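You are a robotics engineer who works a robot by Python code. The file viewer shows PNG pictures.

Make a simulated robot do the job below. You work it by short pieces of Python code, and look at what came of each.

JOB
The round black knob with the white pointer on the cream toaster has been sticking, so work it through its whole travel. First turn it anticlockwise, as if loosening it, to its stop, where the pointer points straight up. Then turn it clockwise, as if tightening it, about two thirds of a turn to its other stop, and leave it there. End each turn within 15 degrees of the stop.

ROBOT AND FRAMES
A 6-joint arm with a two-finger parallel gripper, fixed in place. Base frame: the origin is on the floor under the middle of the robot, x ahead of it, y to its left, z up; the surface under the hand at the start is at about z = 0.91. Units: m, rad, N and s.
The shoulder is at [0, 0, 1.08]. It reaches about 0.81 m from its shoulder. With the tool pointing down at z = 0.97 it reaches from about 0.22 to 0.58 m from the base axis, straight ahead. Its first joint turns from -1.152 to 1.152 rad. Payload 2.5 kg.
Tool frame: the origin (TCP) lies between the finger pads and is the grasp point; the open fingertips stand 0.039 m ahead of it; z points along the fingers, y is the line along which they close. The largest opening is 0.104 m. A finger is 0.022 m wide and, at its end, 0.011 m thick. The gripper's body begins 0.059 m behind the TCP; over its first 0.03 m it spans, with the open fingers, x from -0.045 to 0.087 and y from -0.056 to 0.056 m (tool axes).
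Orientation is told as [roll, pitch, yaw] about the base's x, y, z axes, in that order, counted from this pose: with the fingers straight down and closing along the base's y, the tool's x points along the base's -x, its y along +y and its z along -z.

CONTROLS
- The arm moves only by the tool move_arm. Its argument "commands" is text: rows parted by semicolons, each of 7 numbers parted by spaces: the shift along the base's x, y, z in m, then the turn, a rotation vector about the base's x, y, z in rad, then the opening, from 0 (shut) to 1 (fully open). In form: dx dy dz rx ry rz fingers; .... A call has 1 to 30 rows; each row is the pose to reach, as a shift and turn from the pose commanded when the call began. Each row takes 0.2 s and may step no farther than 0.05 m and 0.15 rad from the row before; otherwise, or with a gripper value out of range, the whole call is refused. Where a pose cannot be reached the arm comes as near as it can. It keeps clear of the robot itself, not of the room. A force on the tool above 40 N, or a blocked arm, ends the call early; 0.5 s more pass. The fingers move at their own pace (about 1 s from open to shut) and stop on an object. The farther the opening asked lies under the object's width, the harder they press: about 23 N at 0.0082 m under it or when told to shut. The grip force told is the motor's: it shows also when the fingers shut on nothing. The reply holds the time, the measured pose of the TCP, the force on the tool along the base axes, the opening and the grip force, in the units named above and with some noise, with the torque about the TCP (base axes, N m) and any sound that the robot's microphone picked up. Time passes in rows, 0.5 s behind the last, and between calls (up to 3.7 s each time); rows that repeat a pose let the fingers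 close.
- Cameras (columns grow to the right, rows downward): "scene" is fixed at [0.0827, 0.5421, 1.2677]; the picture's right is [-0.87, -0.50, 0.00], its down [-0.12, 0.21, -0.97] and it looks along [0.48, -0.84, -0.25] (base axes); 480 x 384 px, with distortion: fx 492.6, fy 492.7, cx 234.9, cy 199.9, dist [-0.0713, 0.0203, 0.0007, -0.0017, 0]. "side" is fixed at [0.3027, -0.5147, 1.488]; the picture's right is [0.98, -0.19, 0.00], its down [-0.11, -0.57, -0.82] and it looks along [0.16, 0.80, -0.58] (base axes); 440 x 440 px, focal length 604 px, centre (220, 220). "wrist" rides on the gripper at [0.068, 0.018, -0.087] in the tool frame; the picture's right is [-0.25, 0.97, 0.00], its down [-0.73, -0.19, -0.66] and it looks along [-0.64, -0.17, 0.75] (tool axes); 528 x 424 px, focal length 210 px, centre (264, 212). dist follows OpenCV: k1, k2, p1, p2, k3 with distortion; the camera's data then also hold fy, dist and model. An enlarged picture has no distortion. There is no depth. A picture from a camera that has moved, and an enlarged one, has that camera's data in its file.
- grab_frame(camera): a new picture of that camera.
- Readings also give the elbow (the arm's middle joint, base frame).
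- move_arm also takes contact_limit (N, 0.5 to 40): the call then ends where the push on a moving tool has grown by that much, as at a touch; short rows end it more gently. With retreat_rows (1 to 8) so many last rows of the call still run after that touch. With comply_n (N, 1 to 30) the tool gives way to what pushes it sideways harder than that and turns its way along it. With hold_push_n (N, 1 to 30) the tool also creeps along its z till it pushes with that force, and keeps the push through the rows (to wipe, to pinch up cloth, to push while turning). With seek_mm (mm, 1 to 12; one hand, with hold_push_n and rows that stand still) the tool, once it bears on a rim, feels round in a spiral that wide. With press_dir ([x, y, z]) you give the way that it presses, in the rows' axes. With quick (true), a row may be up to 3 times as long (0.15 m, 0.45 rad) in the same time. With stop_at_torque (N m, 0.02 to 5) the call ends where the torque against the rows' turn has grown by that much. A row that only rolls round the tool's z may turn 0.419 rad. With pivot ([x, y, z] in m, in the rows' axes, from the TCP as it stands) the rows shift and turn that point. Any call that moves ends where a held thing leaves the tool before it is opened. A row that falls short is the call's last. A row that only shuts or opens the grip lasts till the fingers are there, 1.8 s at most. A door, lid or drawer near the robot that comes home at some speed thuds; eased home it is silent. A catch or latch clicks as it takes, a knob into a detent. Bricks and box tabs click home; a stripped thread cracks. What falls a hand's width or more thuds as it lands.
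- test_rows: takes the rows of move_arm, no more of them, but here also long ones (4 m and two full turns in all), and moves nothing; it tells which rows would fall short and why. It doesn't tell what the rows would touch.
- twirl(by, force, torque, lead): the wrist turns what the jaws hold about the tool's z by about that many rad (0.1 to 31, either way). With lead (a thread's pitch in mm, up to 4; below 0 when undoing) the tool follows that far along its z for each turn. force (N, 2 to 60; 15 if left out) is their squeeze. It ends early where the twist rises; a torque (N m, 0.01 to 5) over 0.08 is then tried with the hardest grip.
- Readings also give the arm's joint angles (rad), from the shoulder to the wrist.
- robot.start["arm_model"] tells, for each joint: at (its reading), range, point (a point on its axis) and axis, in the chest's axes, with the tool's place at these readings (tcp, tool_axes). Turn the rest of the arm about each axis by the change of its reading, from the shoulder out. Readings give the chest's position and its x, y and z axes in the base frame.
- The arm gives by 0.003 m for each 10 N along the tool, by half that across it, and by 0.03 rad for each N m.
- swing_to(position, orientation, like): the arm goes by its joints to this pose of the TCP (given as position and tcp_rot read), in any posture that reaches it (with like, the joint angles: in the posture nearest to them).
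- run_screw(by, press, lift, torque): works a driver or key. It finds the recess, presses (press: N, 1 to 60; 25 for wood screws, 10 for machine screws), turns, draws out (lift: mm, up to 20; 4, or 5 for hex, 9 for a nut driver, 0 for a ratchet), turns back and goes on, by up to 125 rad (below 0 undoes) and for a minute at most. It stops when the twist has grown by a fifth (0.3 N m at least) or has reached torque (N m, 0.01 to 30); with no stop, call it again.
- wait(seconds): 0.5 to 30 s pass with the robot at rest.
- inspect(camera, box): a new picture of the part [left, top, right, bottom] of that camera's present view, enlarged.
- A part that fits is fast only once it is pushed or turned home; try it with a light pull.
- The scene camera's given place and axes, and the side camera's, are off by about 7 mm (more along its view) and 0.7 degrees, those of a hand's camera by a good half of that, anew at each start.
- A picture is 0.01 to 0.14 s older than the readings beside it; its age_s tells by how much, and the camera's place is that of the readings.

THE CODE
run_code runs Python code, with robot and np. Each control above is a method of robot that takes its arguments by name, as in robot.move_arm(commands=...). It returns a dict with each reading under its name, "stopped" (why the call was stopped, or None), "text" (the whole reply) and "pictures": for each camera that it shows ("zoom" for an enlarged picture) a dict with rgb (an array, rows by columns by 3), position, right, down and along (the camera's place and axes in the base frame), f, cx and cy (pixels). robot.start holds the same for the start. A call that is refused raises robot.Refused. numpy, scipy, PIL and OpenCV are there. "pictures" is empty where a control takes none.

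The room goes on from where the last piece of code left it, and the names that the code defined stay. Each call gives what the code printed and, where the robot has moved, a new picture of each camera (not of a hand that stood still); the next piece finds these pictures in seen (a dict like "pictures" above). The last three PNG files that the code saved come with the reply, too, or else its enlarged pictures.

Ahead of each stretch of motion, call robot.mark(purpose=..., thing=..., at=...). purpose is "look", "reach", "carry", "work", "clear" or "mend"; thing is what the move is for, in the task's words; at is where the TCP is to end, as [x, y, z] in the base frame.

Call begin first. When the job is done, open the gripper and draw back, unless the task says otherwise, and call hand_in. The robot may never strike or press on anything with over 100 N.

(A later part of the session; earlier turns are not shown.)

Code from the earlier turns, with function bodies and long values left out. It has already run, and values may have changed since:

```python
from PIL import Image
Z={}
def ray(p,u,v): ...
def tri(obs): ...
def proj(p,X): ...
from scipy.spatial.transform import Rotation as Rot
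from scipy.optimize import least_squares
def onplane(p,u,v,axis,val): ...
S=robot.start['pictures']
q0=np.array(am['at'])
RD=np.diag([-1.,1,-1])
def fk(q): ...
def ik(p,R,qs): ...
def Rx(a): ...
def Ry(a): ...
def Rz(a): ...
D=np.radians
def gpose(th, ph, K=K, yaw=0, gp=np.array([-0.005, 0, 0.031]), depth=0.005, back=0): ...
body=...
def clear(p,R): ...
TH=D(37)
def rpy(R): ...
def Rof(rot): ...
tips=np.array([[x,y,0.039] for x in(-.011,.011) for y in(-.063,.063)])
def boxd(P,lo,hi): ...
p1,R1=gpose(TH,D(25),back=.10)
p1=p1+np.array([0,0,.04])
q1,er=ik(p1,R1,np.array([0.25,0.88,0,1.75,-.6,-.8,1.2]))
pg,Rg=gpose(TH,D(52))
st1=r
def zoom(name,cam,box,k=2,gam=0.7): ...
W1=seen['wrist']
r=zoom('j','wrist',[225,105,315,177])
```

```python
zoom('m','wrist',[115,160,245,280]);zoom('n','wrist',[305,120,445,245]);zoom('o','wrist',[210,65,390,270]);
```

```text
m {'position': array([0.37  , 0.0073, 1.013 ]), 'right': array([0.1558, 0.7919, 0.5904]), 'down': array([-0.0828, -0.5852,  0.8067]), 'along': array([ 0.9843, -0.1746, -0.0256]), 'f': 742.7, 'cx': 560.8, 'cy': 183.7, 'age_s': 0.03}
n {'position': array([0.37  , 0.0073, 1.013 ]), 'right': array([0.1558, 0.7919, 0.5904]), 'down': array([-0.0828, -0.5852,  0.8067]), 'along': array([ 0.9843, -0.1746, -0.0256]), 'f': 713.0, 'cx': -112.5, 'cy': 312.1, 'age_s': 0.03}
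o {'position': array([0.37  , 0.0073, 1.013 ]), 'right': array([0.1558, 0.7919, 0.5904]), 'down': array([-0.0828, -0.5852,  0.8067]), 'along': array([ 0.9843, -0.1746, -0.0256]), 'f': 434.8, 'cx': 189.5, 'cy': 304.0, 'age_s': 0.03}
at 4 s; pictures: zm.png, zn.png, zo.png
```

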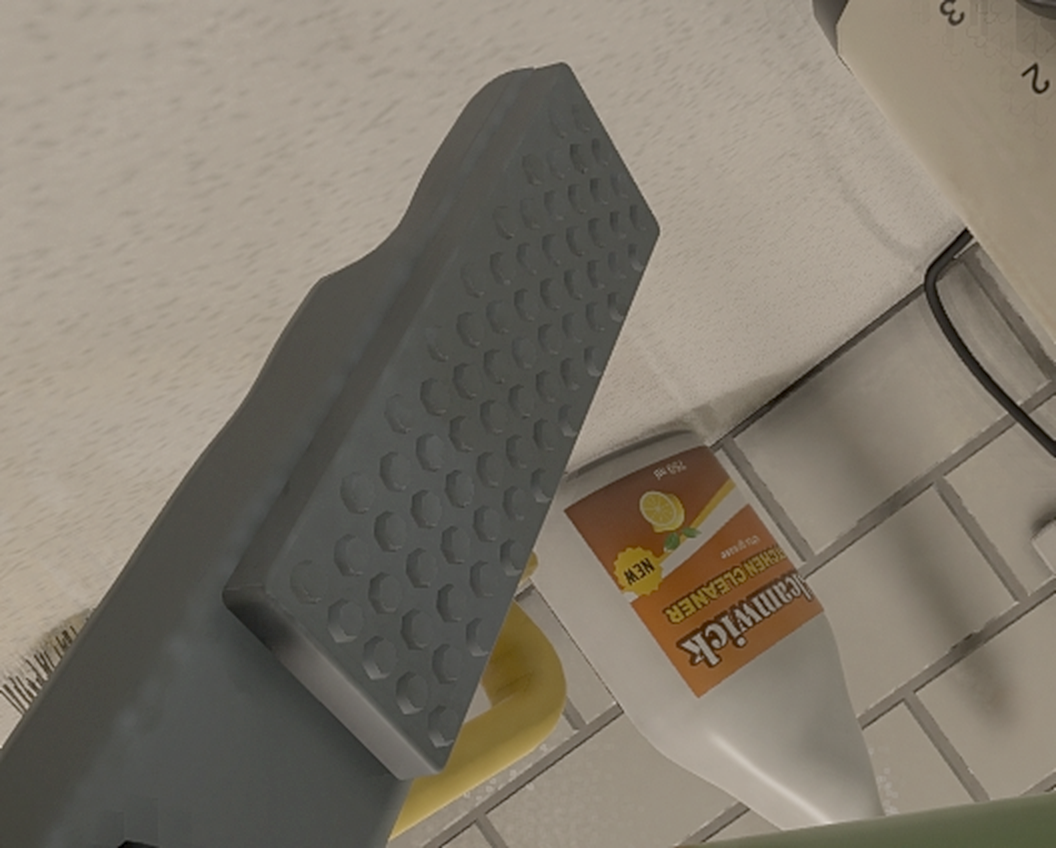

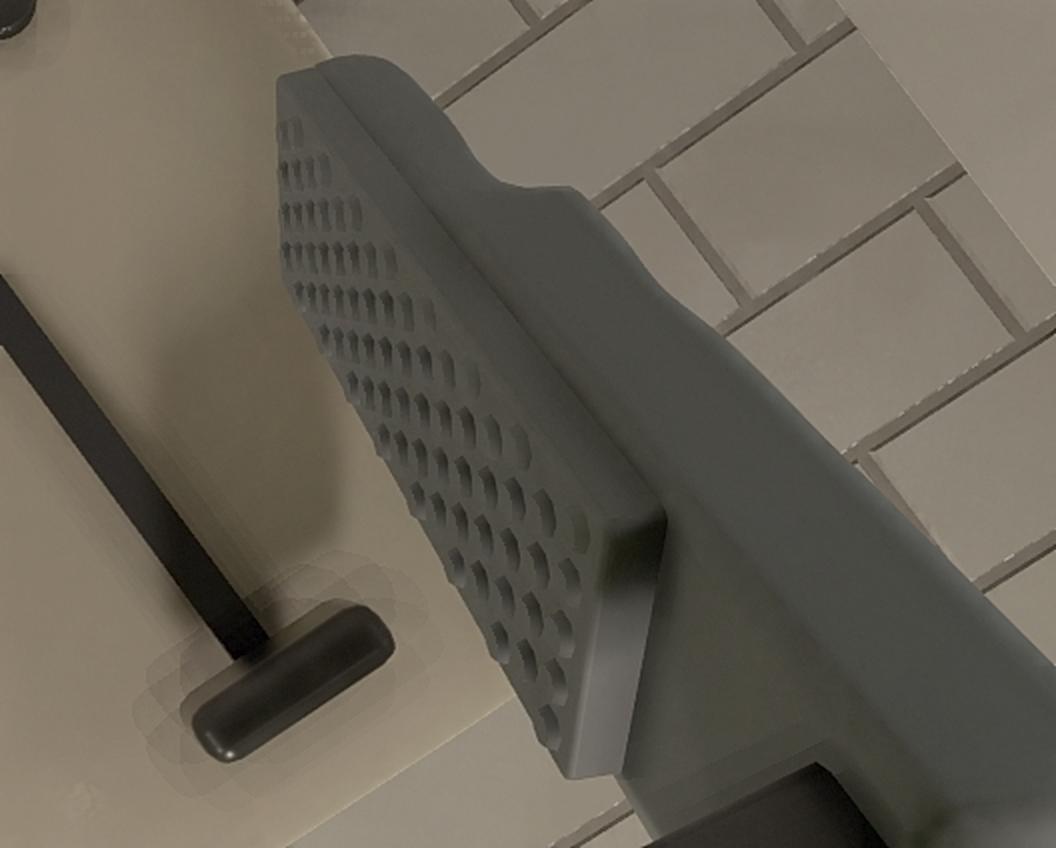

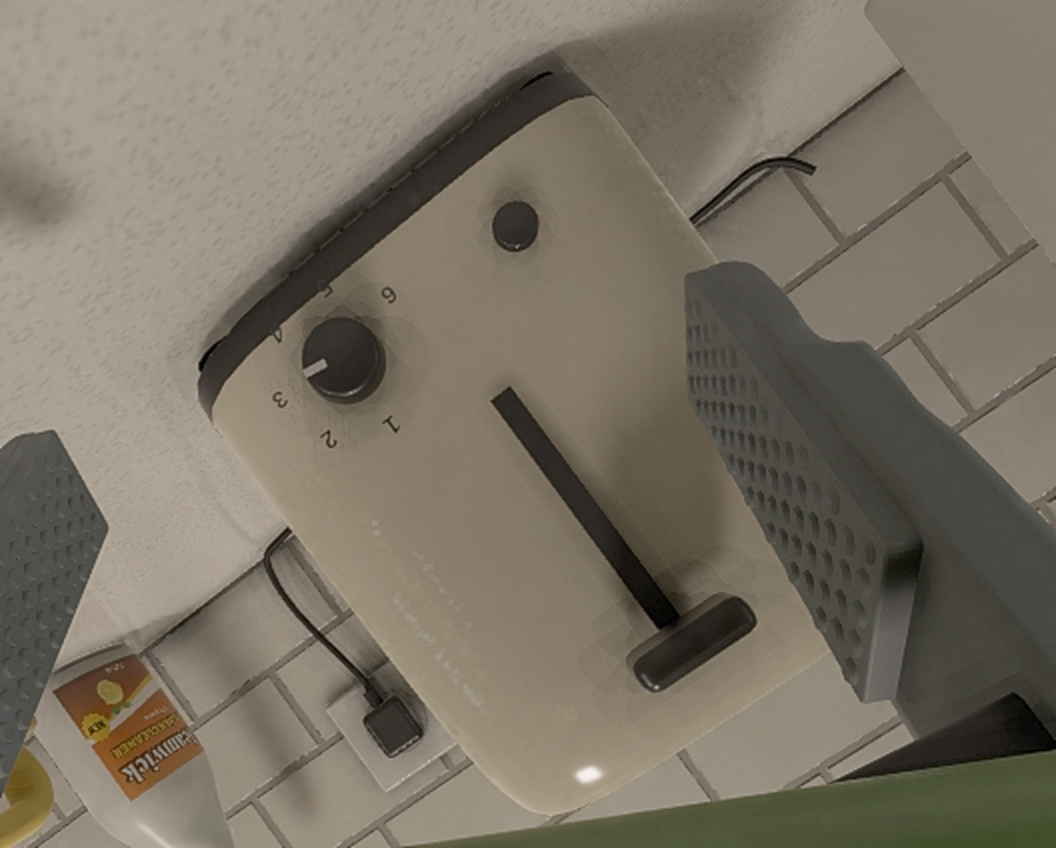

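```python
def camM(p): return np.array([p['right'],p['down'],p['along']]).T
P0=(np.array(robot.start['position']),Rof(robot.start['tcp_rot']))
P1=(np.array(st1['position']),Rof(st1['tcp_rot']))
poses={0:P0,1:P1}
# picture -> (camera, pose index, scale of the coordinates I read)
PIC={'a':('scene',0,1),'b':('side',0,1),'c':('wrist',0,1),'g':('scene',0,2),'h':('side',0,2),'j':('wrist',1,2),'k':('side',1,2),'l':('scene',1,2),'m':('wrist',1,2),'n':('wrist',1,2),'o':('wrist',1,2)}
OBS=[('a','d1',257,147),('a','d2',294,153),('a','d3',307,198),('a','d6',217,254),('a','ptr',302,213.5),('a','slotP',179,146),('a','slotM',197,140),
('b','d1',233,192),('b','d2',261,275),('b','d3',256,355),('b','ptr',180,304),('b','slotP',179,49),('b','slotM',193,69),
('c','d1',185,178),('c','d2',140,172),('c','d3',126,145),('c','d6',229,118),('c','ptr',156,122),('c','slotP',275,182),('c','slotM',258,184),
('j','d1',494,736),('j','d2',315,777),('j','d3',176,666),('j','d4',166,481),('j','d5',305,349),('j','d6',485,369),('j','ptr',275,577),('j','slotP',829,626),('j','slotM',773,669),('j','front',348,545),
('l','d1',152,388),('l','d2',202,396),('l','d3',219,457),('l','d6',98,531),('l','ptr',211,477),
('m','t+-',568,63),('m','t--',661,230),('m','r+-',263,592),('m','r--',442,773),
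('n','t++',276,77),('n','t-+',281,272),('n','r++',609,528),('n','r-+',566,779),
('k','t-+',360,221),('k','t++',293,262),('k','r-+',150,153),('k','t--',481,668),('k','r--',260,634),
('l','t--',597,397),('l','t+-',626,475),('l','r+-',857,346),
('g','t--',489,678),('g','t+-',546,683),('g','r--',491,477),('g','r+-',547,480),
('h','t++',382,632),('h','t-+',452,626)]
def model(x,name,pi):
    C=x[18:21];Ry_=Rz(x[21]);rd=x[22];hd=x[23]
    def dial(r,a,dep): return C+Ry_@np.array([-dep,-r*np.sin(a),r*np.cos(a)])
    if name[0]=='d': return dial(rd,D(48)*(int(name[1])-1),0)
    if name=='front': return dial(0,0,hd)
    if name=='ptr': return dial(x[24],x[25],hd+0.0005)
    if name=='slotP': return C+Ry_@np.array([x[26],x[27],x[29]])
    if name=='slotM': return C+Ry_@np.array([x[26],x[28],x[29]])
    sx=1 if name[1]=='+' else -1;sy=1 if name[2]=='+' else -1
    p,R=tpose(x,pi);op,adv=OPEN[pi](x)
    return p+R@np.array([sx*x[30],sy*op/2,(x[31] if name[0]=='t' else x[32])+adv])
OPEN={0:lambda x:(0.1041,0),1:lambda x:(0.1041,0)}
NB=36
def tpose(x,pi):
    p,R=poses[pi];e=x[NB+6*pi:NB+6*pi+6]
    return p+e[:3],Rot.from_rotvec(e[3:]).as_matrix()@R
WT=(P0[1].T@(S['wrist']['position']-P0[0]),P0[1].T@camM(S['wrist']))
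WT1=(P1[1].T@(W1['position']-P1[0]),P1[1].T@camM(W1));print(WT,WT1)
WT=((WT[0]+WT1[0])/2,Rot.from_matrix([WT[1],WT1[1]]).mean().as_matrix())
def camof(x,pic,cam,pi):
    z=dict(pic);k={'scene':0,'side':6,'wrist':12}[cam];e=x[k:k+6]
    if cam=='wrist':
        p,R=tpose(x,pi);pos=p+R@(WT[0]+e[:3]);M=R@Rot.from_rotvec(e[3:]).as_matrix()@WT[1]
    else: pos=pic['position']+e[:3];M=Rot.from_rotvec(e[3:]).as_matrix()@camM(pic)
    z.update(position=pos,right=M[:,0],down=M[:,1],along=M[:,2]);return z
def resid(x,show=False):
    out=[]
    for pn,name,u,v in OBS:
        cam,pi,sc=PIC[pn];z=camof(x,Z[pn],cam,pi);X=model(x,name,pi)
        e=proj(z,X)-np.array([u,v])/sc;dist=(X-z['position'])@z['along']
        sig=np.hypot(1.0,0.0003*z['f']/dist);out+=list(e/sig)
        if show and np.abs(e/sig).max()>1.5:print(pn,name,e,sig)
    out+=list(x[0:3]/.007)+list(x[3:6]/.01)+list(x[6:9]/.007)+list(x[9:12]/.01)+list(x[12:15]/.003)+list(x[15:18]/.006)
    out+=[(x[30]-.011)/.001,(x[31]-.039)/.0007,x[33]/.05,x[34]/.05,x[35]/.05]
    for pi in poses: out+=list(x[NB+6*pi:NB+6*pi+3]/.0004)+list(x[NB+6*pi+3:NB+6*pi+6]/.002)
    return np.array(out)
x0=np.zeros(NB+6*len(poses));x0[18:33]=[.614,0,.954,0,.022,.012,.008,1.8,0,.03,.025,.03,.011,.039,-.025]
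def solve(x0):
    s=least_squares(resid,x0,loss='soft_l1');x=s.x;resid(x,True)
    sd=np.sqrt(np.diag(np.linalg.inv(s.jac.T@s.jac)))
    print('cost',s.cost,len(s.fun));print('cams',x[:18].reshape(3,6));print('C',x[18:21],sd[18:21],'yaw',np.degrees(x[21]),np.degrees(sd[21]),'rd,hd',x[22:24],'ptr',x[24],np.degrees(x[25]));print(x[26:36]);print(x[NB:].reshape(-1,6));return x
X=solve(x0)
zj=camof(X,Z['j'],'wrist',1)
for n,(u,v) in {'L':(238,548),'R':(459,542),'T':(350,431),'B':(346,660)}.items():print(n,onplane(zj,u/2,v/2,0,X[18]-X[23]+.001))
for n,(u,v) in {'R':(479,560),'B':(360,681)}.items():print(n,onplane(zj,u/2,v/2,0,X[18]))
```

```text
(array([ 0.0677,  0.0162, -0.0858]), array([[-0.2536, -0.7302, -0.6345],
       [ 0.9673, -0.19  , -0.168 ],
       [ 0.002 , -0.6564,  0.7544]])) (array([ 0.0677,  0.0163, -0.0864]), array([[-0.2524, -0.729 , -0.6363],
       [ 0.9676, -0.1908, -0.1654],
       [-0.0008, -0.6574,  0.7535]]))
a d3 [ 1.6459 -2.1507] 1.332562117613186
a d6 [-0.169   7.6152] 1.3568066930060478
b d1 [3.62  0.628] 1.7473895248194156
c d6 [-4.269  -0.9791] 1.240012193852029
j d2 [ 3.3274 -0.2684] 1.7729345737812077
j d3 [2.0866 4.2873] 1.7674248839679196
j d4 [-2.5179  8.2784] 1.7699228226969992
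j d5 [-13.9505   5.4913] 1.7788568801884024
j d6 [-15.3992  -7.7774] 1.7884552732226735
j front [ 0.8835 -5.9807] 1.8344677404757002
l d3 [ 0.8477 -1.9645] 1.1606972394029895
l d6 [-0.0796  5.0351] 1.1732021088473468
n t-+ [-0.0227  3.5453] 1.7918299332065943
k r-+ [0.3359 6.3748] 1.2272215110073077
cost 73.45046853738549 149
cams [[ 0.0102 -0.0085 -0.0098 -0.0031  0.012  -0.0009]
 [ 0.0007  0.0102 -0.0031 -0.007  -0.0046 -0.0065]
 [-0.0001  0.0035 -0.0063 -0.0004  0.0054 -0.0032]]
C [ 0.6166 -0.0001  0.9477] [0.0011 0.0007 0.0013] yaw -3.446469642406987 0.8524292144482909 rd,hd [0.0223 0.0108] ptr 0.008182761295261418 96.43692420666663
[-0.0021  0.033   0.0262  0.0341  0.0105  0.0394 -0.0296 -0.      0.
  0.    ]
[[ 0.0001 -0.0001 -0.0005 -0.0009 -0.0002 -0.0001]
 [-0.0001  0.0001  0.0007 -0.0024  0.0007  0.0004]]
L [ 0.6068 -0.0092  0.9417]
R [0.6068 0.0085 0.9548]
T [0.6068 0.0064 0.9396]
B [ 0.6068 -0.0071  0.9571]
R [0.6166 0.0091 0.955 ]
B [ 0.6166 -0.0078  0.9571]
at 4 s; pictures: none, as the robot has not moved
```

```python
OBS=[o for o in OBS if not(o[0]=='k' and o[1]=='r-+')]
_old=model
def model(x,name,pi):
    if name[0]=='d':
        a=(D(50)+x[33])*(int(name[1])-1)
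        return x[18:21]+Rz(x[21])@np.array([0,-x[22]*np.sin(a),x[22]*np.cos(a)+x[34]*0.02])
    return _old(x,name,pi)
X=solve(X);print('step',50+np.degrees(X[33]))
zj=camof(X,Z['j'],'wrist',1)
for n,(u,v) in {'L':(238,548),'R':(459,542),'T':(350,431),'B':(346,660)}.items():
    P=onplane(zj,u/2,v/2,0,X[18]-X[23]+.001);print(n,P,np.linalg.norm((P-model(X,'front',0))[1:]))
for n,(u,v) in {'R':(479,560),'B':(360,681)}.items():
    P=onplane(zj,u/2,v/2,0,X[18]);print(n,P,np.linalg.norm((P-X[18:21])[1:]))
for n,(u,v) in {'band1':(400,266),'band2':(700,20),'bandlow':(400,135)}.items(): print(n,onplane(zj,u/2,v/2,0,X[18]))
```

```text
a slotP [2.2507 0.559 ] 1.377018561247384
k t-+ [0.1061 2.2827] 1.2011740375277584
k t-- [-2.1466 -1.1952] 1.2280732634679614
cost 18.473862080594195 147
cams [[ 0.0119 -0.0107 -0.0044  0.0059  0.0136 -0.0021]
 [ 0.0008  0.0071 -0.0013 -0.0061 -0.0038 -0.0055]
 [-0.0001  0.0035 -0.006  -0.0018  0.0041 -0.001 ]]
C [ 0.6164 -0.0001  0.9484] [0.0009 0.0006 0.001 ] yaw -0.05362211773937664 0.6366667528705754 rd,hd [0.0223 0.0106] ptr 0.00763002966789837 104.44895100834148
[ 0.0002  0.033   0.0262  0.0334  0.0105  0.0395 -0.0293  0.0006 -0.0289
 -0.    ]
[[ 0.     -0.     -0.0003 -0.     -0.0002 -0.0002]
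 [-0.      0.      0.0004  0.0002  0.0002  0.0006]]
step 50.03563527968922
L [ 0.6068 -0.0089  0.9415] 0.011196110753318654
R [0.6068 0.0087 0.9548] 0.010850951247625033
T [0.6068 0.0066 0.9396] 0.011064221930130723
B [ 0.6068 -0.0069  0.9569] 0.010906741802682023
R [0.6164 0.0092 0.955 ] 0.011400653603559477
B [ 0.6164 -0.0076  0.9571] 0.011505387550088736
band1 [0.6164 0.0203 0.9267]
band2 [0.6164 0.0574 0.927 ]
bandlow [0.6164 0.0279 0.9165]
at 4 s; pictures: none, as the robot has not moved
```

```python
TH=D(39);C=X[18:21].copy()
def gp2(ph,zt=0.039,gap=0.002,up=0.003,th=None,C_=None):
    th=TH if th is None else th;C_=C if C_ is None else C_
    R=Rx(ph)@Ry(-(np.pi/2-th))@RD
    corner=C_+Rx(ph)@np.array([-gap,0,up])
    return corner-R@np.array([-.0105,0,zt]),R
def rows(cur,seq):
    return '; '.join(' '.join(f'{v:.5f}' for v in np.r_[p-cur[0],Rot.from_matrix(R@cur[1].T).as_rotvec(),f]) for p,R,f in seq)
def lerp(A,B,s): return A[0]+(B[0]-A[0])*s,Rot.from_rotvec(Rot.from_matrix(B[1]@A[1].T).as_rotvec()*s).as_matrix()@A[1]
def sm(s): return s*s*(3-2*s)
cur=(p1,R1)
p2,R2=gp2(D(52),gap=0.038);p2=p2+np.array([0,0,0.014])
N=10;seq=[(*lerp(cur,(p2,R2),sm((k+1)/N)),0.034/0.104) for k in range(N)]
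q=q1.copy()
for k,(p,R,f) in enumerate(seq):
    q,er=ik(p,R,q);op=max(0.034,0.104-0.104*max(0,0.2*(k+1)-0.5))
    T=np.array([[x,y*(op/2+.011),.039+0.02*(0.104-op)/0.07] for x in(-.011,.011) for y in(-1,1)])@R.T+p
    print(p,q,clear(p,R),round(T[:,2].min()-.91,4),round(T[:,0].max(),4))
print(robot.test_rows(commands=rows(cur,seq))['text'])
r=robot.move_arm(commands=rows(cur,seq));print(r['text']);st2=r;cur=(p2,R2);print(p2,rpy(R2))
```

```text
[ 0.4819 -0.0084  1.0064] [ 0.1974  0.5144  0.      2.2046 -0.5532 -0.7578  1.0797] (np.float64(0.0868), np.float64(0.0819), np.float64(0.46)) 0.0399 0.5197
[ 0.4866 -0.0089  1.0039] [ 0.2089  0.5362  0.      2.1831 -0.5867 -0.7806  1.1394] (np.float64(0.0824), np.float64(0.0803), np.float64(0.464)) 0.0359 0.5244
[ 0.4935 -0.0097  1.0002] [ 0.2248  0.569   0.      2.1505 -0.6305 -0.8154  1.2239] (np.float64(0.0759), np.float64(0.078), np.float64(0.472)) 0.0312 0.5336
[ 0.5018 -0.0107  0.9957] [ 0.2424  0.6095  0.      2.1094 -0.6756 -0.8594  1.3215] (np.float64(0.068), np.float64(0.0751), np.float64(0.48)) 0.0276 0.5465
[ 0.5109 -0.0118  0.9908] [ 0.2595  0.6544  0.      2.0629 -0.7155 -0.9087  1.4226] (np.float64(0.0595), np.float64(0.0718), np.float64(0.49)) 0.0251 0.5602
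[ 0.5199 -0.0128  0.9859] [ 0.2747  0.7001  0.      2.0145 -0.747  -0.9592  1.5192] (np.float64(0.0511), np.float64(0.0685), np.float64(0.499)) 0.0238 0.5731
[ 0.5283 -0.0138  0.9815] [ 0.287   0.7428  0.      1.9682 -0.7694 -1.0061  1.605 ] (np.float64(0.0435), np.float64(0.0654), np.float64(0.508)) 0.0199 0.5813
[ 0.5351 -0.0146  0.9778] [ 0.296   0.7784  0.      1.9288 -0.7835 -1.0449  1.6738] (np.float64(0.0373), np.float64(0.0627), np.float64(0.515)) 0.0168 0.588
[ 0.5398 -0.0151  0.9753] [ 0.3015  0.8028  0.      1.9013 -0.791  -1.0713  1.7198] (np.float64(0.0331), np.float64(0.0609), np.float64(0.52)) 0.0149 0.5926
[ 0.5415 -0.0153  0.9743] [ 0.3034  0.8118  0.      1.8911 -0.7934 -1.0811  1.7366] (np.float64(0.0316), np.float64(0.0602), np.float64(0.522)) 0.0142 0.5943
every row is in reach
time_s: 6.0
position: [0.5419, -0.0171, 0.9755]
tcp_rot: [1.108, -0.502, -0.772]
contact_force: [-0.3, 0.9, -0.4]
torque: [-0.01, -0.01, -0.01]
opening: 0.0335
finger_force: 0.3
joint angles: [0.304, 0.808, 0.0, 1.89, -0.799, -1.073, 1.738]
elbow: [0.2486, -0.0779, 1.2873]
joints allow a turn about the tool's z of: [1.222, -4.712]
chest position: [-0.0001, 0.0007, 1.0806]
chest axes: [[1.0, 0.0, 0.0], [0.0, 1.0, 0.0], [0.0, 0.0, 1.0]]
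[ 0.5415 -0.0153  0.9743] [ 1.1138 -0.4989 -0.7718]
at 6 s; pictures: scene, wrist, side
```

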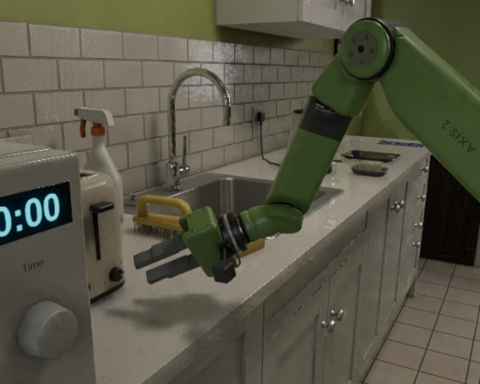

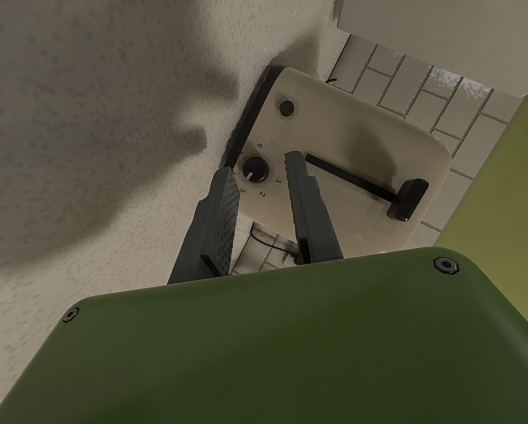

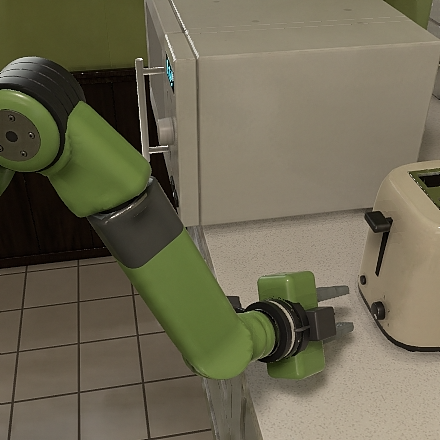

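```python
W2=seen['wrist'];S2=dict(seen)
zoom('p','wrist',[210,135,320,223]);zoom('q','side',[310,265,400,355]);zoom('r','scene',[95,225,195,305]);
```

```text
p {'position': array([ 0.4327, -0.0069,  0.9907]), 'right': array([0.1603, 0.444 , 0.8816]), 'down': array([-0.0513, -0.8882,  0.4566]), 'along': array([ 0.9857, -0.1185, -0.1196]), 'f': 1009.0, 'cx': 259.2, 'cy': 370.4, 'age_s': 0.027}
q {'position': array([ 0.3027, -0.5147,  1.488 ]), 'right': array([ 0.9818, -0.1899,  0.    ]), 'down': array([-0.1095, -0.5662, -0.8169]), 'along': array([ 0.1551,  0.8021, -0.5767]), 'f': 2955.1, 'cx': -440.0, 'cy': -220.0, 'age_s': 0.042}
r {'position': array([0.0827, 0.5421, 1.2677]), 'right': array([-0.8667, -0.4988,  0.    ]), 'down': array([-0.1228,  0.2134, -0.9692]), 'along': array([ 0.4835, -0.84  , -0.2462]), 'f': 2340.3, 'cx': 669.3, 'cy': -119.1, 'age_s': 0.013}
at 6 s; pictures: zp.png, zq.png, zr.png
```

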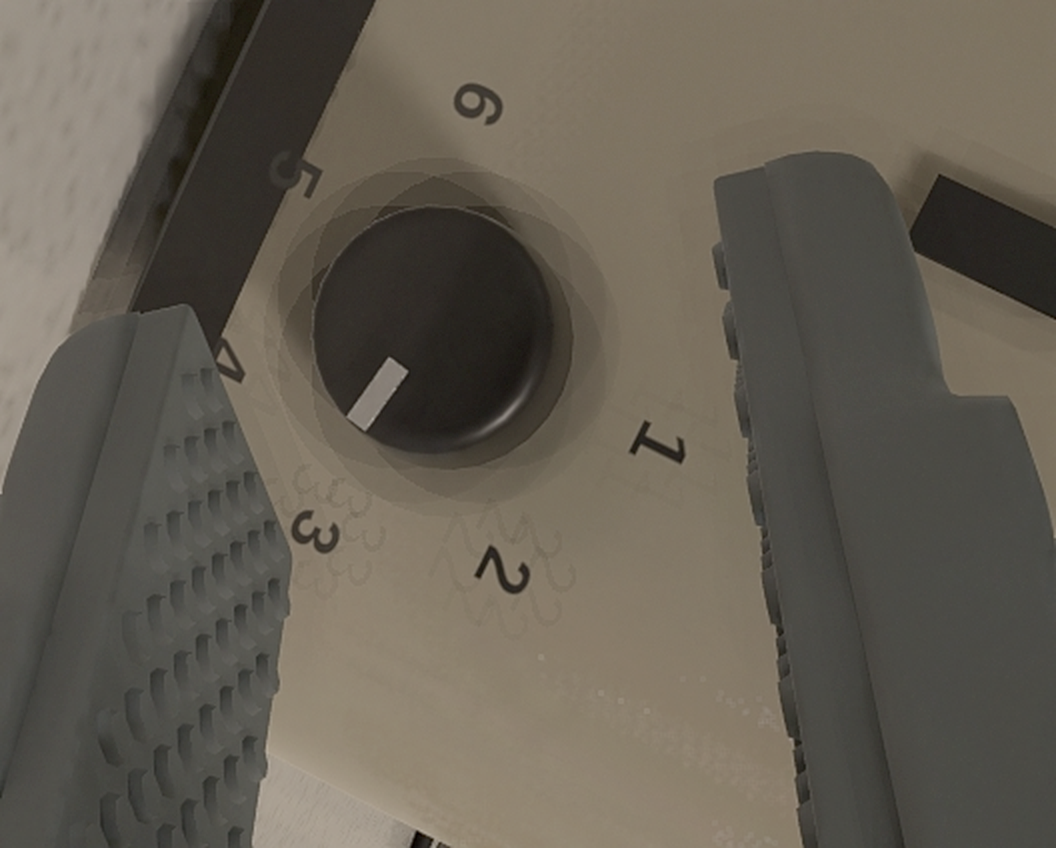

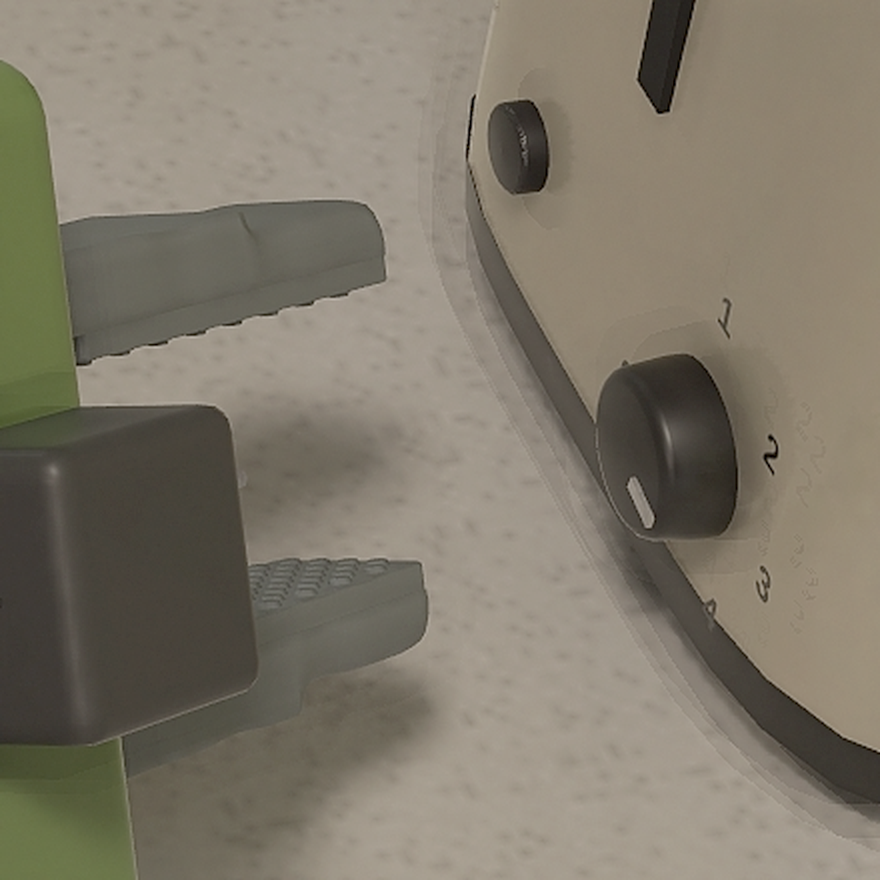

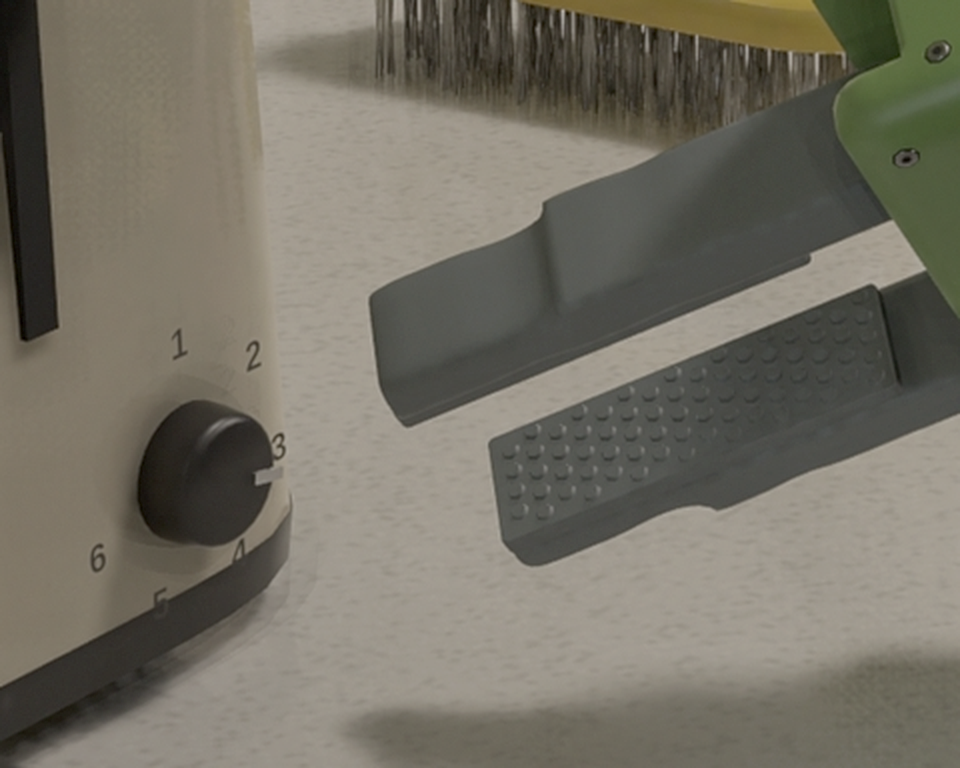

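```python
poses[2]=(np.array(st2['position']),Rof(st2['tcp_rot']))
print('from camera:',W2['position']-(camM(W2)@WT[1].T)@WT[0],rpy(camM(W2)@WT[1].T))
OPEN[2]=lambda x:(0.0338,x[35])
PIC.update(p=('wrist',2,2),q=('side',2,2),r=('scene',2,2))
OBS+=[('p','d1',658,444),('p','d2',502,571),('p','d3',315,533),('p','d5',295,174),('p','d6',478,104),('p','ptr',377,394),('p','slotP',939,174),('p','slotM',908,243),('p','front',433,330),
('p','t+-',189,304),('p','t--',292,556),('p','t++',714,178),
('q','d1',725,317),('q','d2',771,454),('q','d3',764,585),('q','ptr',640,503),('q','t-+',386,281),('q','t--',421,562),
('r','d1',179,344),('r','d2',253,355),('r','d3',279,446),('r','d6',98,557),('r','ptr',267,475),('r','t--',488,441),('r','t+-',502,541),('r','r--',875,284),('r','r+-',896,381),('r','t++',407,427),('r','r++',811,261)]
X=solve(np.r_[X,np.zeros(6)]);print('step',50+np.degrees(X[33]),'advance',X[35])
```

```text
from camera: [ 0.5422 -0.0157  0.9769] [ 1.1106 -0.5009 -0.7705]
a slotP [2.1528 0.1006] 1.3792467102736554
k t-+ [0.0763 1.9631] 1.2022708829830864
k t-- [-1.9413 -0.9203] 1.229447702195509
p t++ [-4.8373  1.9029] 2.60021798966142
q t-+ [0.2788 3.0695] 1.5623845038556043
cost 28.465250898934165 211
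cams [[ 0.0119 -0.0131 -0.007   0.0037  0.0116 -0.0001]
 [ 0.0001  0.0084 -0.0031 -0.0055 -0.0054 -0.0065]
 [-0.0001  0.0037 -0.0058 -0.001   0.0033 -0.0002]]
C [ 0.6161 -0.0004  0.9491] [0.0007 0.0005 0.0006] yaw 0.04758144085195072 0.501611724160521 rd,hd [0.0222 0.0105] ptr 0.007629407510131528 104.71685883494276
[ 0.0003  0.0329  0.0262  0.0333  0.0104  0.0396 -0.0292  0.0006 -0.03
 -0.0132]
[[ 0.0001 -0.0001 -0.0005 -0.0001 -0.0005 -0.0004]
 [ 0.     -0.0001  0.0009 -0.0002  0.0001  0.0003]
 [-0.0001  0.0002 -0.      0.0005  0.0003  0.0002]]
step 50.034112001006676 advance -0.01322356023211076
at 6 s; pictures: none, as the robot has not moved
```

```python
for nm,Wp,st in [(0,S['wrist'],robot.start),(1,W1,st1),(2,W2,st2)]:
    R=Rof(st['tcp_rot']);print(nm,R.T@(Wp['position']-np.array(st['position'])),'fk',fk(np.array(st['joint angles']))[0],st['position'],Wp['position'])
for k in range(4):
    r=robot.grab_frame(camera='wrist');w=r['pictures']['wrist'];print(w['position'],w['along'],r['text'][:150])
ZT=lambda op:0.0396-0.0132*(0.1041-op)/(0.1041-0.0338)
def clear2(p,R,op):
    b=(body@R.T+p);cc=np.array([.0676,.020,-.092])-0.014*WT[1][:,2]
    cube=np.array([cc+WT[1]@(0.0125*np.array([a,b_,c_])) for a in(-1,1) for b_ in(-1,1) for c_ in(-1,1)])@R.T+p
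    T=np.array([[x,y*(op/2+.011),ZT(op)] for x in(-.011,.011) for y in(-1,1)])@R.T+p
    return np.round([b[:,2].min()-.91,cube[:,2].min()-.91,T[:,2].min()-.91,T[:,0].max(),b[:,0].max()],4)
C=X[18:21].copy();q=np.array(st2['joint angles'])
for ph in (54,50,40,30,20,10,5,0,-5,-10,-20,-30,-40,-50,-54,-58):
    p,R=gp2(D(ph),zt=ZT(.022),gap=.003,up=.003);q,er=ik(p,R,q);print(ph,p,q,clear2(p,R,.031))
```

```text
0 [ 0.0677  0.0162 -0.0858] fk [ 0.4203 -0.0007  1.1705] [0.4207, -0.0004, 1.1711] [0.353  0.0157 1.2569]
1 [ 0.0677  0.0163 -0.0864] fk [ 0.4799 -0.0082  1.0084] [0.4797, -0.0085, 1.0074] [0.37   0.0073 1.013 ]
2 [ 0.0675  0.0179 -0.0859] fk [ 0.5418 -0.0163  0.9752] [0.5419, -0.0171, 0.9755] [ 0.4327 -0.0069  0.9907]
[ 0.4327 -0.0069  0.9907] [ 0.9857 -0.1185 -0.1196] taken
[ 0.4327 -0.0069  0.9907] [ 0.9857 -0.1185 -0.1196] taken
[ 0.4327 -0.0069  0.9907] [ 0.9857 -0.1185 -0.1196] taken
[ 0.4327 -0.0069  0.9907] [ 0.9857 -0.1185 -0.1196] taken
54 [ 0.5877 -0.0085  0.9551] [ 0.2633  0.9415  0.      1.6792 -0.8221 -1.0422  1.8346] [0.0106 0.0481 0.009  0.6148 0.5679]
50 [ 0.5877 -0.0081  0.9556] [ 0.2499  0.9197  0.      1.6907 -0.8334 -0.9768  1.7671] [0.0146 0.0477 0.0093 0.6148 0.5679]
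40 [ 0.5877 -0.0069  0.9569] [ 0.2112  0.8704  0.      1.7163 -0.8389 -0.8132  1.5851] [0.025  0.0464 0.0108 0.6148 0.5679]
30 [ 0.5877 -0.0054  0.9579] [ 0.1655  0.8298  0.      1.7371 -0.7978 -0.6525  1.369 ] [0.0359 0.045  0.0131 0.6148 0.5679]
20 [ 0.5877 -0.0038  0.9586] [ 0.1141  0.7994  0.      1.7525 -0.6745 -0.5028  1.0846] [0.0468 0.0434 0.0162 0.6148 0.5679]
10 [ 0.5877 -0.0021  0.9591] [ 0.0586  0.7807  0.      1.7621 -0.3991 -0.3832  0.6687] [0.0575 0.0416 0.02   0.6148 0.5679]
5 [ 0.5877 -0.0013  0.9592] [ 0.0299  0.7759  0.      1.7645 -0.1809 -0.3464  0.3931] [0.0627 0.0406 0.0221 0.6148 0.5679]
0 [ 0.5877 -0.0004  0.9592] [ 0.001   0.7743  0.      1.7654  0.0808 -0.3332  0.0863] [0.0677 0.0393 0.0244 0.6148 0.5679]
-5 [0.5877 0.0005 0.9592] [-0.028   0.7758  0.      1.7647  0.3494 -0.3462 -0.214 ] [0.0627 0.0381 0.0221 0.6148 0.5679]
-10 [0.5877 0.0014 0.9591] [-0.0567  0.7806  0.      1.7624  0.5869 -0.3828 -0.4714] [0.0575 0.0368 0.02   0.6148 0.5679]
-20 [0.5877 0.003  0.9586] [-0.1122  0.7992  0.      1.7531  0.9254 -0.5022 -0.8262] [0.0468 0.0306 0.0162 0.6148 0.5679]
-30 [0.5877 0.0046 0.9579] [-0.1636  0.8295  0.      1.7379  1.1291 -0.6519 -1.0315] [0.0359 0.0241 0.0131 0.6148 0.5679]
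-40 [0.5877 0.0061 0.9569] [-0.2094  0.87    0.      1.7173  1.2596 -0.8126 -1.1589] [0.025  0.0181 0.0108 0.6148 0.5679]
-50 [0.5877 0.0073 0.9556] [-0.2481  0.9193  0.      1.6918  1.3497 -0.9763 -1.2459] [0.0146 0.0126 0.0093 0.6148 0.5679]
-54 [0.5877 0.0077 0.9551] [-0.2615  0.9411  0.      1.6804  1.3782 -1.0418 -1.2737] [0.0106 0.0107 0.009  0.6148 0.5679]
-58 [0.5877 0.0081 0.9545] [-0.2735  0.9639  0.      1.6685  1.4034 -1.1069 -1.2988] [0.0068 0.0089 0.0088 0.6148 0.5679]
at 6 s; pictures: none, as the robot has not moved
```

```python
C=np.array([0.6161,-0.0003,0.9490])
def G(phdeg,gap=.003,up=.003): return gp2(D(phdeg),zt=ZT(.022),gap=gap,up=up)
pg,Rg=G(52)
robot.mark(purpose="reach",thing="round black knob on the toaster",at=[float(x) for x in pg])
N=9;seq=[]
for k in range(1,N+1):
    s=k/N;d=pg-cur[0]
    seq.append((cur[0]+d*np.array([s,sm(min(1,s/0.65)),sm(min(1,s/0.65))]),Rg,0.030/0.104))
r=robot.move_arm(commands=rows(cur,seq),contact_limit=6);print(r['text'],r['stopped']);st3=r;print(pg,rpy(Rg))
if r['stopped'] is None: cur=(pg,Rg)
zoom('s','wrist',[205,140,315,228]);zoom('t','side',[330,265,420,355]);zoom('u','scene',[80,235,180,315]);
```

```text
time_s: 8.6
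position: [0.5885, -0.0066, 0.9556]
tcp_rot: [1.108, -0.5, -0.772]
contact_force: [-0.4, -0.3, -0.7]
torque: [-0.01, 0.0, 0.01]
opening: 0.0301
finger_force: 0.0
joint angles: [0.253, 0.927, 0.0, 1.686, -0.829, -1.0, 1.799]
elbow: [0.269, -0.0714, 1.2566]
joints allow a turn about the tool's z of: [1.222, -4.712]
chest position: [-0.0001, 0.0007, 1.0806]
chest axes: [[1.0, 0.0, 0.0], [0.0, 1.0, 0.0], [0.0, 0.0, 1.0]] None
[ 0.5877 -0.0082  0.9552] [ 1.1138 -0.4989 -0.7718]
s {'position': array([0.4788, 0.0016, 0.9719]), 'right': array([0.1612, 0.4457, 0.8805]), 'down': array([-0.0517, -0.8872,  0.4585]), 'along': array([ 0.9855, -0.1195, -0.1201]), 'f': 1009.0, 'cx': 283.2, 'cy': 346.4, 'age_s': 0.031}
t {'position': array([ 0.3027, -0.5147,  1.488 ]), 'right': array([ 0.9818, -0.1899,  0.    ]), 'down': array([-0.1095, -0.5662, -0.8169]), 'along': array([ 0.1551,  0.8021, -0.5767]), 'f': 2955.1, 'cx': -537.8, 'cy': -220.0, 'age_s': 0.046}
u {'position': array([0.0827, 0.5421, 1.2677]), 'right': array([-0.8667, -0.4988,  0.    ]), 'down': array([-0.1228,  0.2134, -0.9692]), 'along': array([ 0.4835, -0.84  , -0.2462]), 'f': 2334.4, 'cx': 740.1, 'cy': -166.3, 'age_s': 0.018}
at 9 s; pictures: scene, wrist, side, zs.png, zt.png, zu.png
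```

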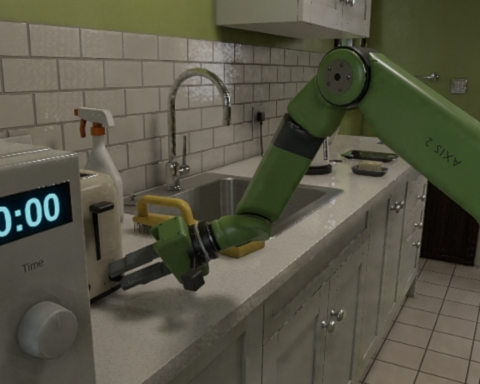

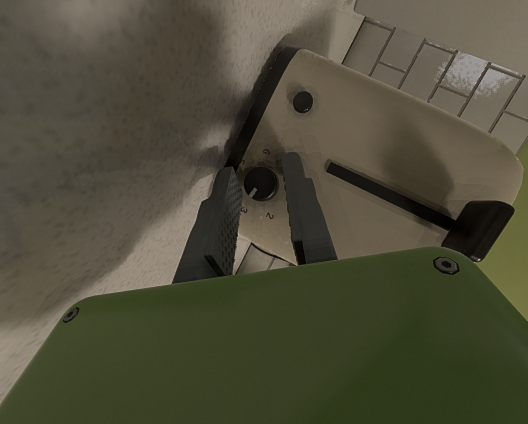

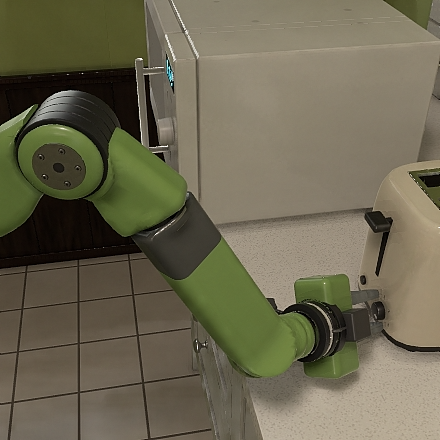

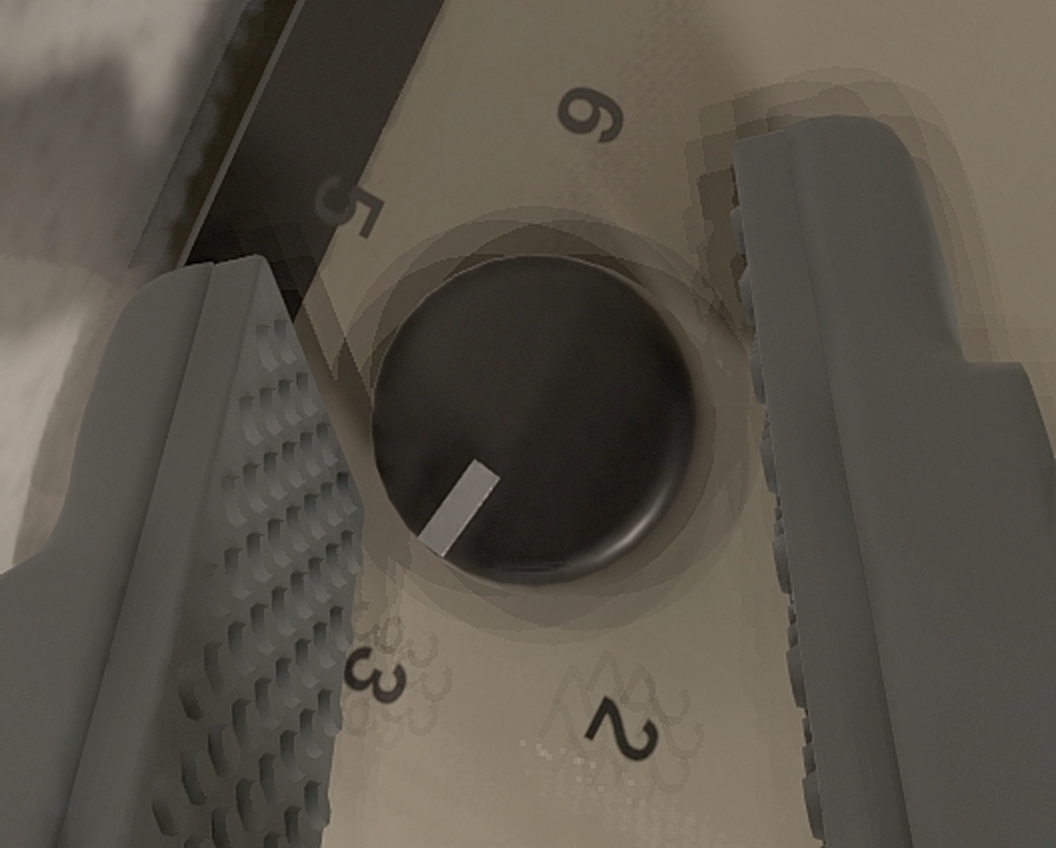

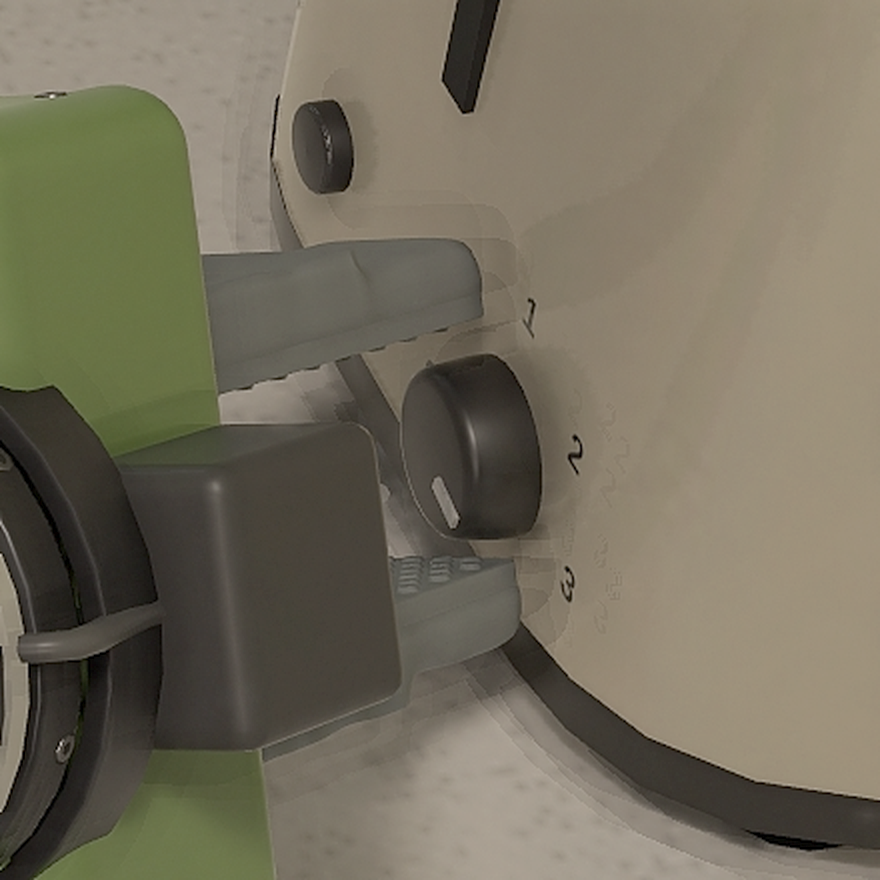

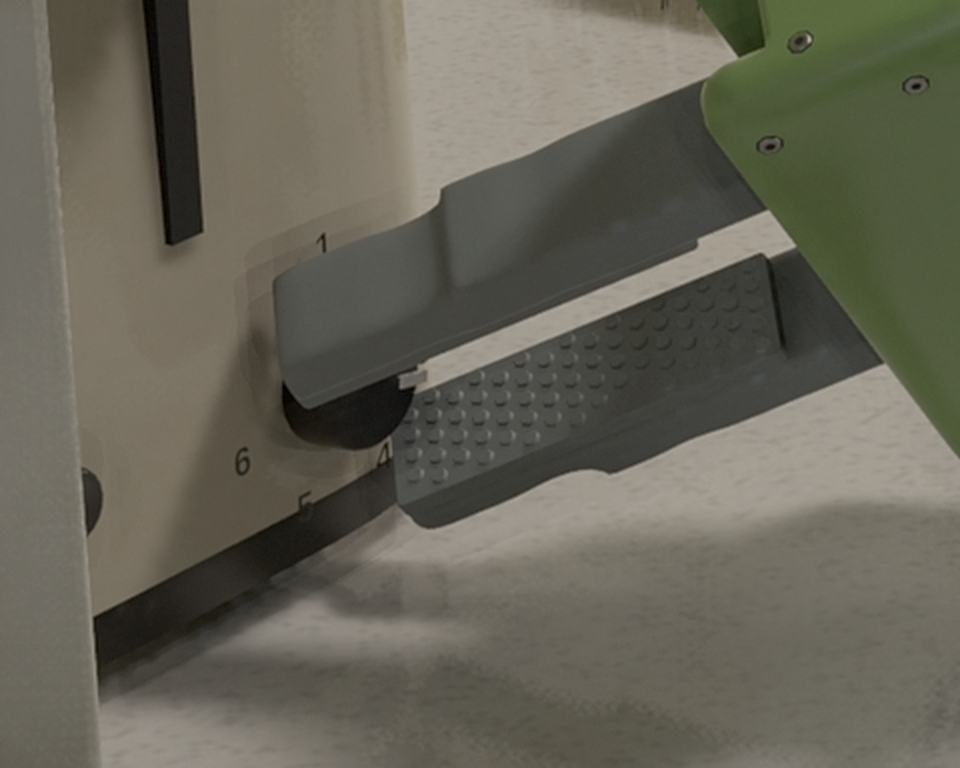

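```python
poses[3]=(np.array(st3['position']),Rof(st3['tcp_rot']))
OPEN[3]=lambda x:(0.0301,x[35]*(0.1041-0.0301)/(0.1041-0.0338))
PIC.update(s=('wrist',3,2),t=('side',3,2),u=('scene',3,2))
OBS+=[('s','d2',621,731),('s','d3',375,676),('s','d5',349,205),('s','d6',590,115),('s','ptr',460,508),('s','front',535,420),
('s','t+-',262,255),('s','t--',364,516),('s','t++',733,142),
('t','d1',529,317),('t','d2',575,454),('t','d3',568,585),('t','t-+',482,315),('t','t--',514,559),
('u','d6',242,461),('u','ptr',412,379),('u','t+-',398,503),('u','r--',765,254),('u','r+-',781,347),('u','t++',309,409),('u','r++',698,247)]
_r=resid
def resid(x,show=False):
    o=_r(x,show);n=6*len(poses);o[-n:]*=np.tile([.55,.55,.55,1,1,1],len(poses));return o
X=solve(np.r_[X,np.zeros(6)]);print('advance',X[35])
p,R=tpose(X,3);print('tool',p,'cmd',cur[0],'fk',fk(np.array(st3['joint angles']))[0])
print('knob base in tool',R.T@(X[18:21]-p),'wanted',Rg.T@(C-pg))
print('knob front in tool',R.T@(model(X,'front',0)-p))
print('tip corners',model(X,'t--',3),model(X,'t-+',3))
```

```text
p t++ [-4.6676  2.4155] 2.605362448549555
q t-+ [0.3554 2.8925] 1.5666713301045416
s t++ [-4.3791  2.458 ] 2.609452321461439
t t-+ [0.5737 3.3908] 1.536573511900916
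cost 36.567231882037724 259
cams [[ 0.0113 -0.0155 -0.0096  0.0022  0.0099  0.0024]
 [ 0.0011  0.0097 -0.0067 -0.0031 -0.0062 -0.0056]
 [-0.0002  0.0035 -0.0061 -0.0017  0.0033 -0.0012]]
C [0.6155 0.     0.9493] [0.0008 0.0007 0.0007] yaw 0.0899251536625488 0.4400665454550078 rd,hd [0.0221 0.0104] ptr 0.007596012273210024 104.40950472738717
[ 0.0003  0.0328  0.0261  0.0332  0.0104  0.0392 -0.0295  0.0004 -0.0295
 -0.0135]
[[ 0.0003 -0.0001 -0.0019  0.     -0.0007 -0.0002]
 [ 0.0002  0.0002  0.0006 -0.0001  0.0006  0.0009]
 [-0.      0.0008 -0.0002  0.0004  0.0003 -0.    ]
 [-0.0008 -0.001   0.0007 -0.      0.     -0.0001]]
advance -0.013458712956759098
tool [ 0.5877 -0.0076  0.9563] cmd [ 0.5877 -0.0082  0.9552] fk [ 0.5881 -0.0073  0.9559]
knob base in tool [-0.0095 -0.0006  0.0281] wanted [-0.0101  0.      0.0284]
knob front in tool [-0.0029 -0.0007  0.02  ]
tip corners [ 0.6136 -0.011   0.9396] [0.6138 0.0076 0.9633]
at 9 s; pictures: none, as the robot has not moved
```

```python
FG=0.0165/0.104;FO=0.030/0.104
robot.mark(purpose="work",thing="round black knob on the toaster: turn anticlockwise to its stop",at=[float(x) for x in G(-53)[0]])
r=robot.move_arm(commands=rows(cur,[(*cur,FG)]));print(r['text'])
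def phis(a,b,fast=5.0,slow=3.0):
    # steps of the swing: eased at both ends, slower where the wrist turns fast
    g=np.linspace(a,b,400);w=1/(slow+(fast-slow)*np.clip((np.abs(g)-8)/14,0,1))
    w*=1+0.9*np.exp(-np.abs(g-a)/3)+1.2*np.exp(-np.abs(g-b)/4)
    t=np.r_[0,np.cumsum((w[1:]+w[:-1])/2*abs(g[1]-g[0]))];n=min(30,int(np.ceil(t[-1])))
    return np.interp(np.arange(1,n+1)/n*t[-1],t,g)
def phi_of(r):
    R=Rof(r['tcp_rot']);return np.degrees(np.arctan2(R[2,1],R[1,1]))
if np.linalg.norm(r['contact_force'])<8 and r['opening']>0.018:
    ph=phis(52,-53);print(ph.round(1))
    r=robot.move_arm(commands=rows(cur,[(*G(a),FG) for a in ph]),stop_at_torque=0.22);print(r['text'],r['stopped'],phi_of(r));st4=r
    if r['stopped'] is None: cur=G(-53)
    zoom('v','wrist',[205,140,315,228]);zoom('w','side',[330,265,420,355]);zoom('x','scene',[80,235,180,315]);
```

```text
time_s: 9.9
position: [0.5886, -0.0089, 0.9553]
tcp_rot: [1.11, -0.499, -0.771]
contact_force: [-0.6, -0.7, -0.3]
mean force: [0.34, -0.75, -0.24]
torque: [-0.02, 0.15, -0.07]
opening: 0.0231
finger_force: 15.5
joint angles: [0.257, 0.932, 0.0, 1.681, -0.834, -1.007, 1.806]
elbow: [0.2725, -0.071, 1.2545]
joints allow a turn about the tool's z of: [1.222, -4.712]
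chest position: [-0.0001, 0.0007, 1.0806]
chest axes: [[1.0, 0.0, 0.0], [0.0, 1.0, 0.0], [0.0, 0.0, 1.0]]
[ 48.9  44.8  40.1  35.3  30.5  25.6  20.8  16.4  12.6   9.3   6.3   3.4
   0.5  -2.4  -5.3  -8.2 -11.4 -15.  -19.1 -23.9 -28.7 -33.5 -38.3 -42.9
 -47.  -50.4 -53. ]
time_s: 15.8
position: [0.5879, 0.0063, 0.9555]
tcp_rot: [-1.122, -0.486, 0.779]
contact_force: [-1.3, 4.4, -4.2]
torque: [0.15, 0.08, 0.08]
opening: 0.0225
finger_force: 12.9
joint angles: [-0.258, 0.932, 0.0, 1.684, 1.37, -1.016, -1.274]
elbow: [0.2722, 0.0735, 1.2553]
joints allow a turn about the tool's z of: [4.189, -1.745]
chest position: [-0.0001, 0.0008, 1.0806]
chest axes: [[1.0, 0.0, 0.0], [0.0, 1.0, -0.0001], [0.0, 0.0001, 1.0]]
heard: click, click None -52.812005665180116
v {'position': array([0.477 , 0.0193, 0.9421]), 'right': array([ 0.1548,  0.7409, -0.6536]), 'down': array([-0.0495,  0.6665,  0.7439]), 'along': array([ 0.9867, -0.0829,  0.1398]), 'f': 1009.0, 'cx': 283.2, 'cy': 346.4, 'age_s': 0.022}
w {'position': array([ 0.3027, -0.5147,  1.488 ]), 'right': array([ 0.9818, -0.1899,  0.    ]), 'down': array([-0.1095, -0.5662, -0.8169]), 'along': array([ 0.1551,  0.8021, -0.5767]), 'f': 2955.1, 'cx': -537.8, 'cy': -220.0, 'age_s': 0.037}
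x {'position': array([0.0827, 0.5421, 1.2677]), 'right': array([-0.8667, -0.4988,  0.    ]), 'down': array([-0.1228,  0.2134, -0.9692]), 'along': array([ 0.4835, -0.84  , -0.2462]), 'f': 2334.4, 'cx': 740.1, 'cy': -166.3, 'age_s': 0.041}
at 16 s; pictures: scene, wrist, side, zv.png, zw.png, zx.png
```

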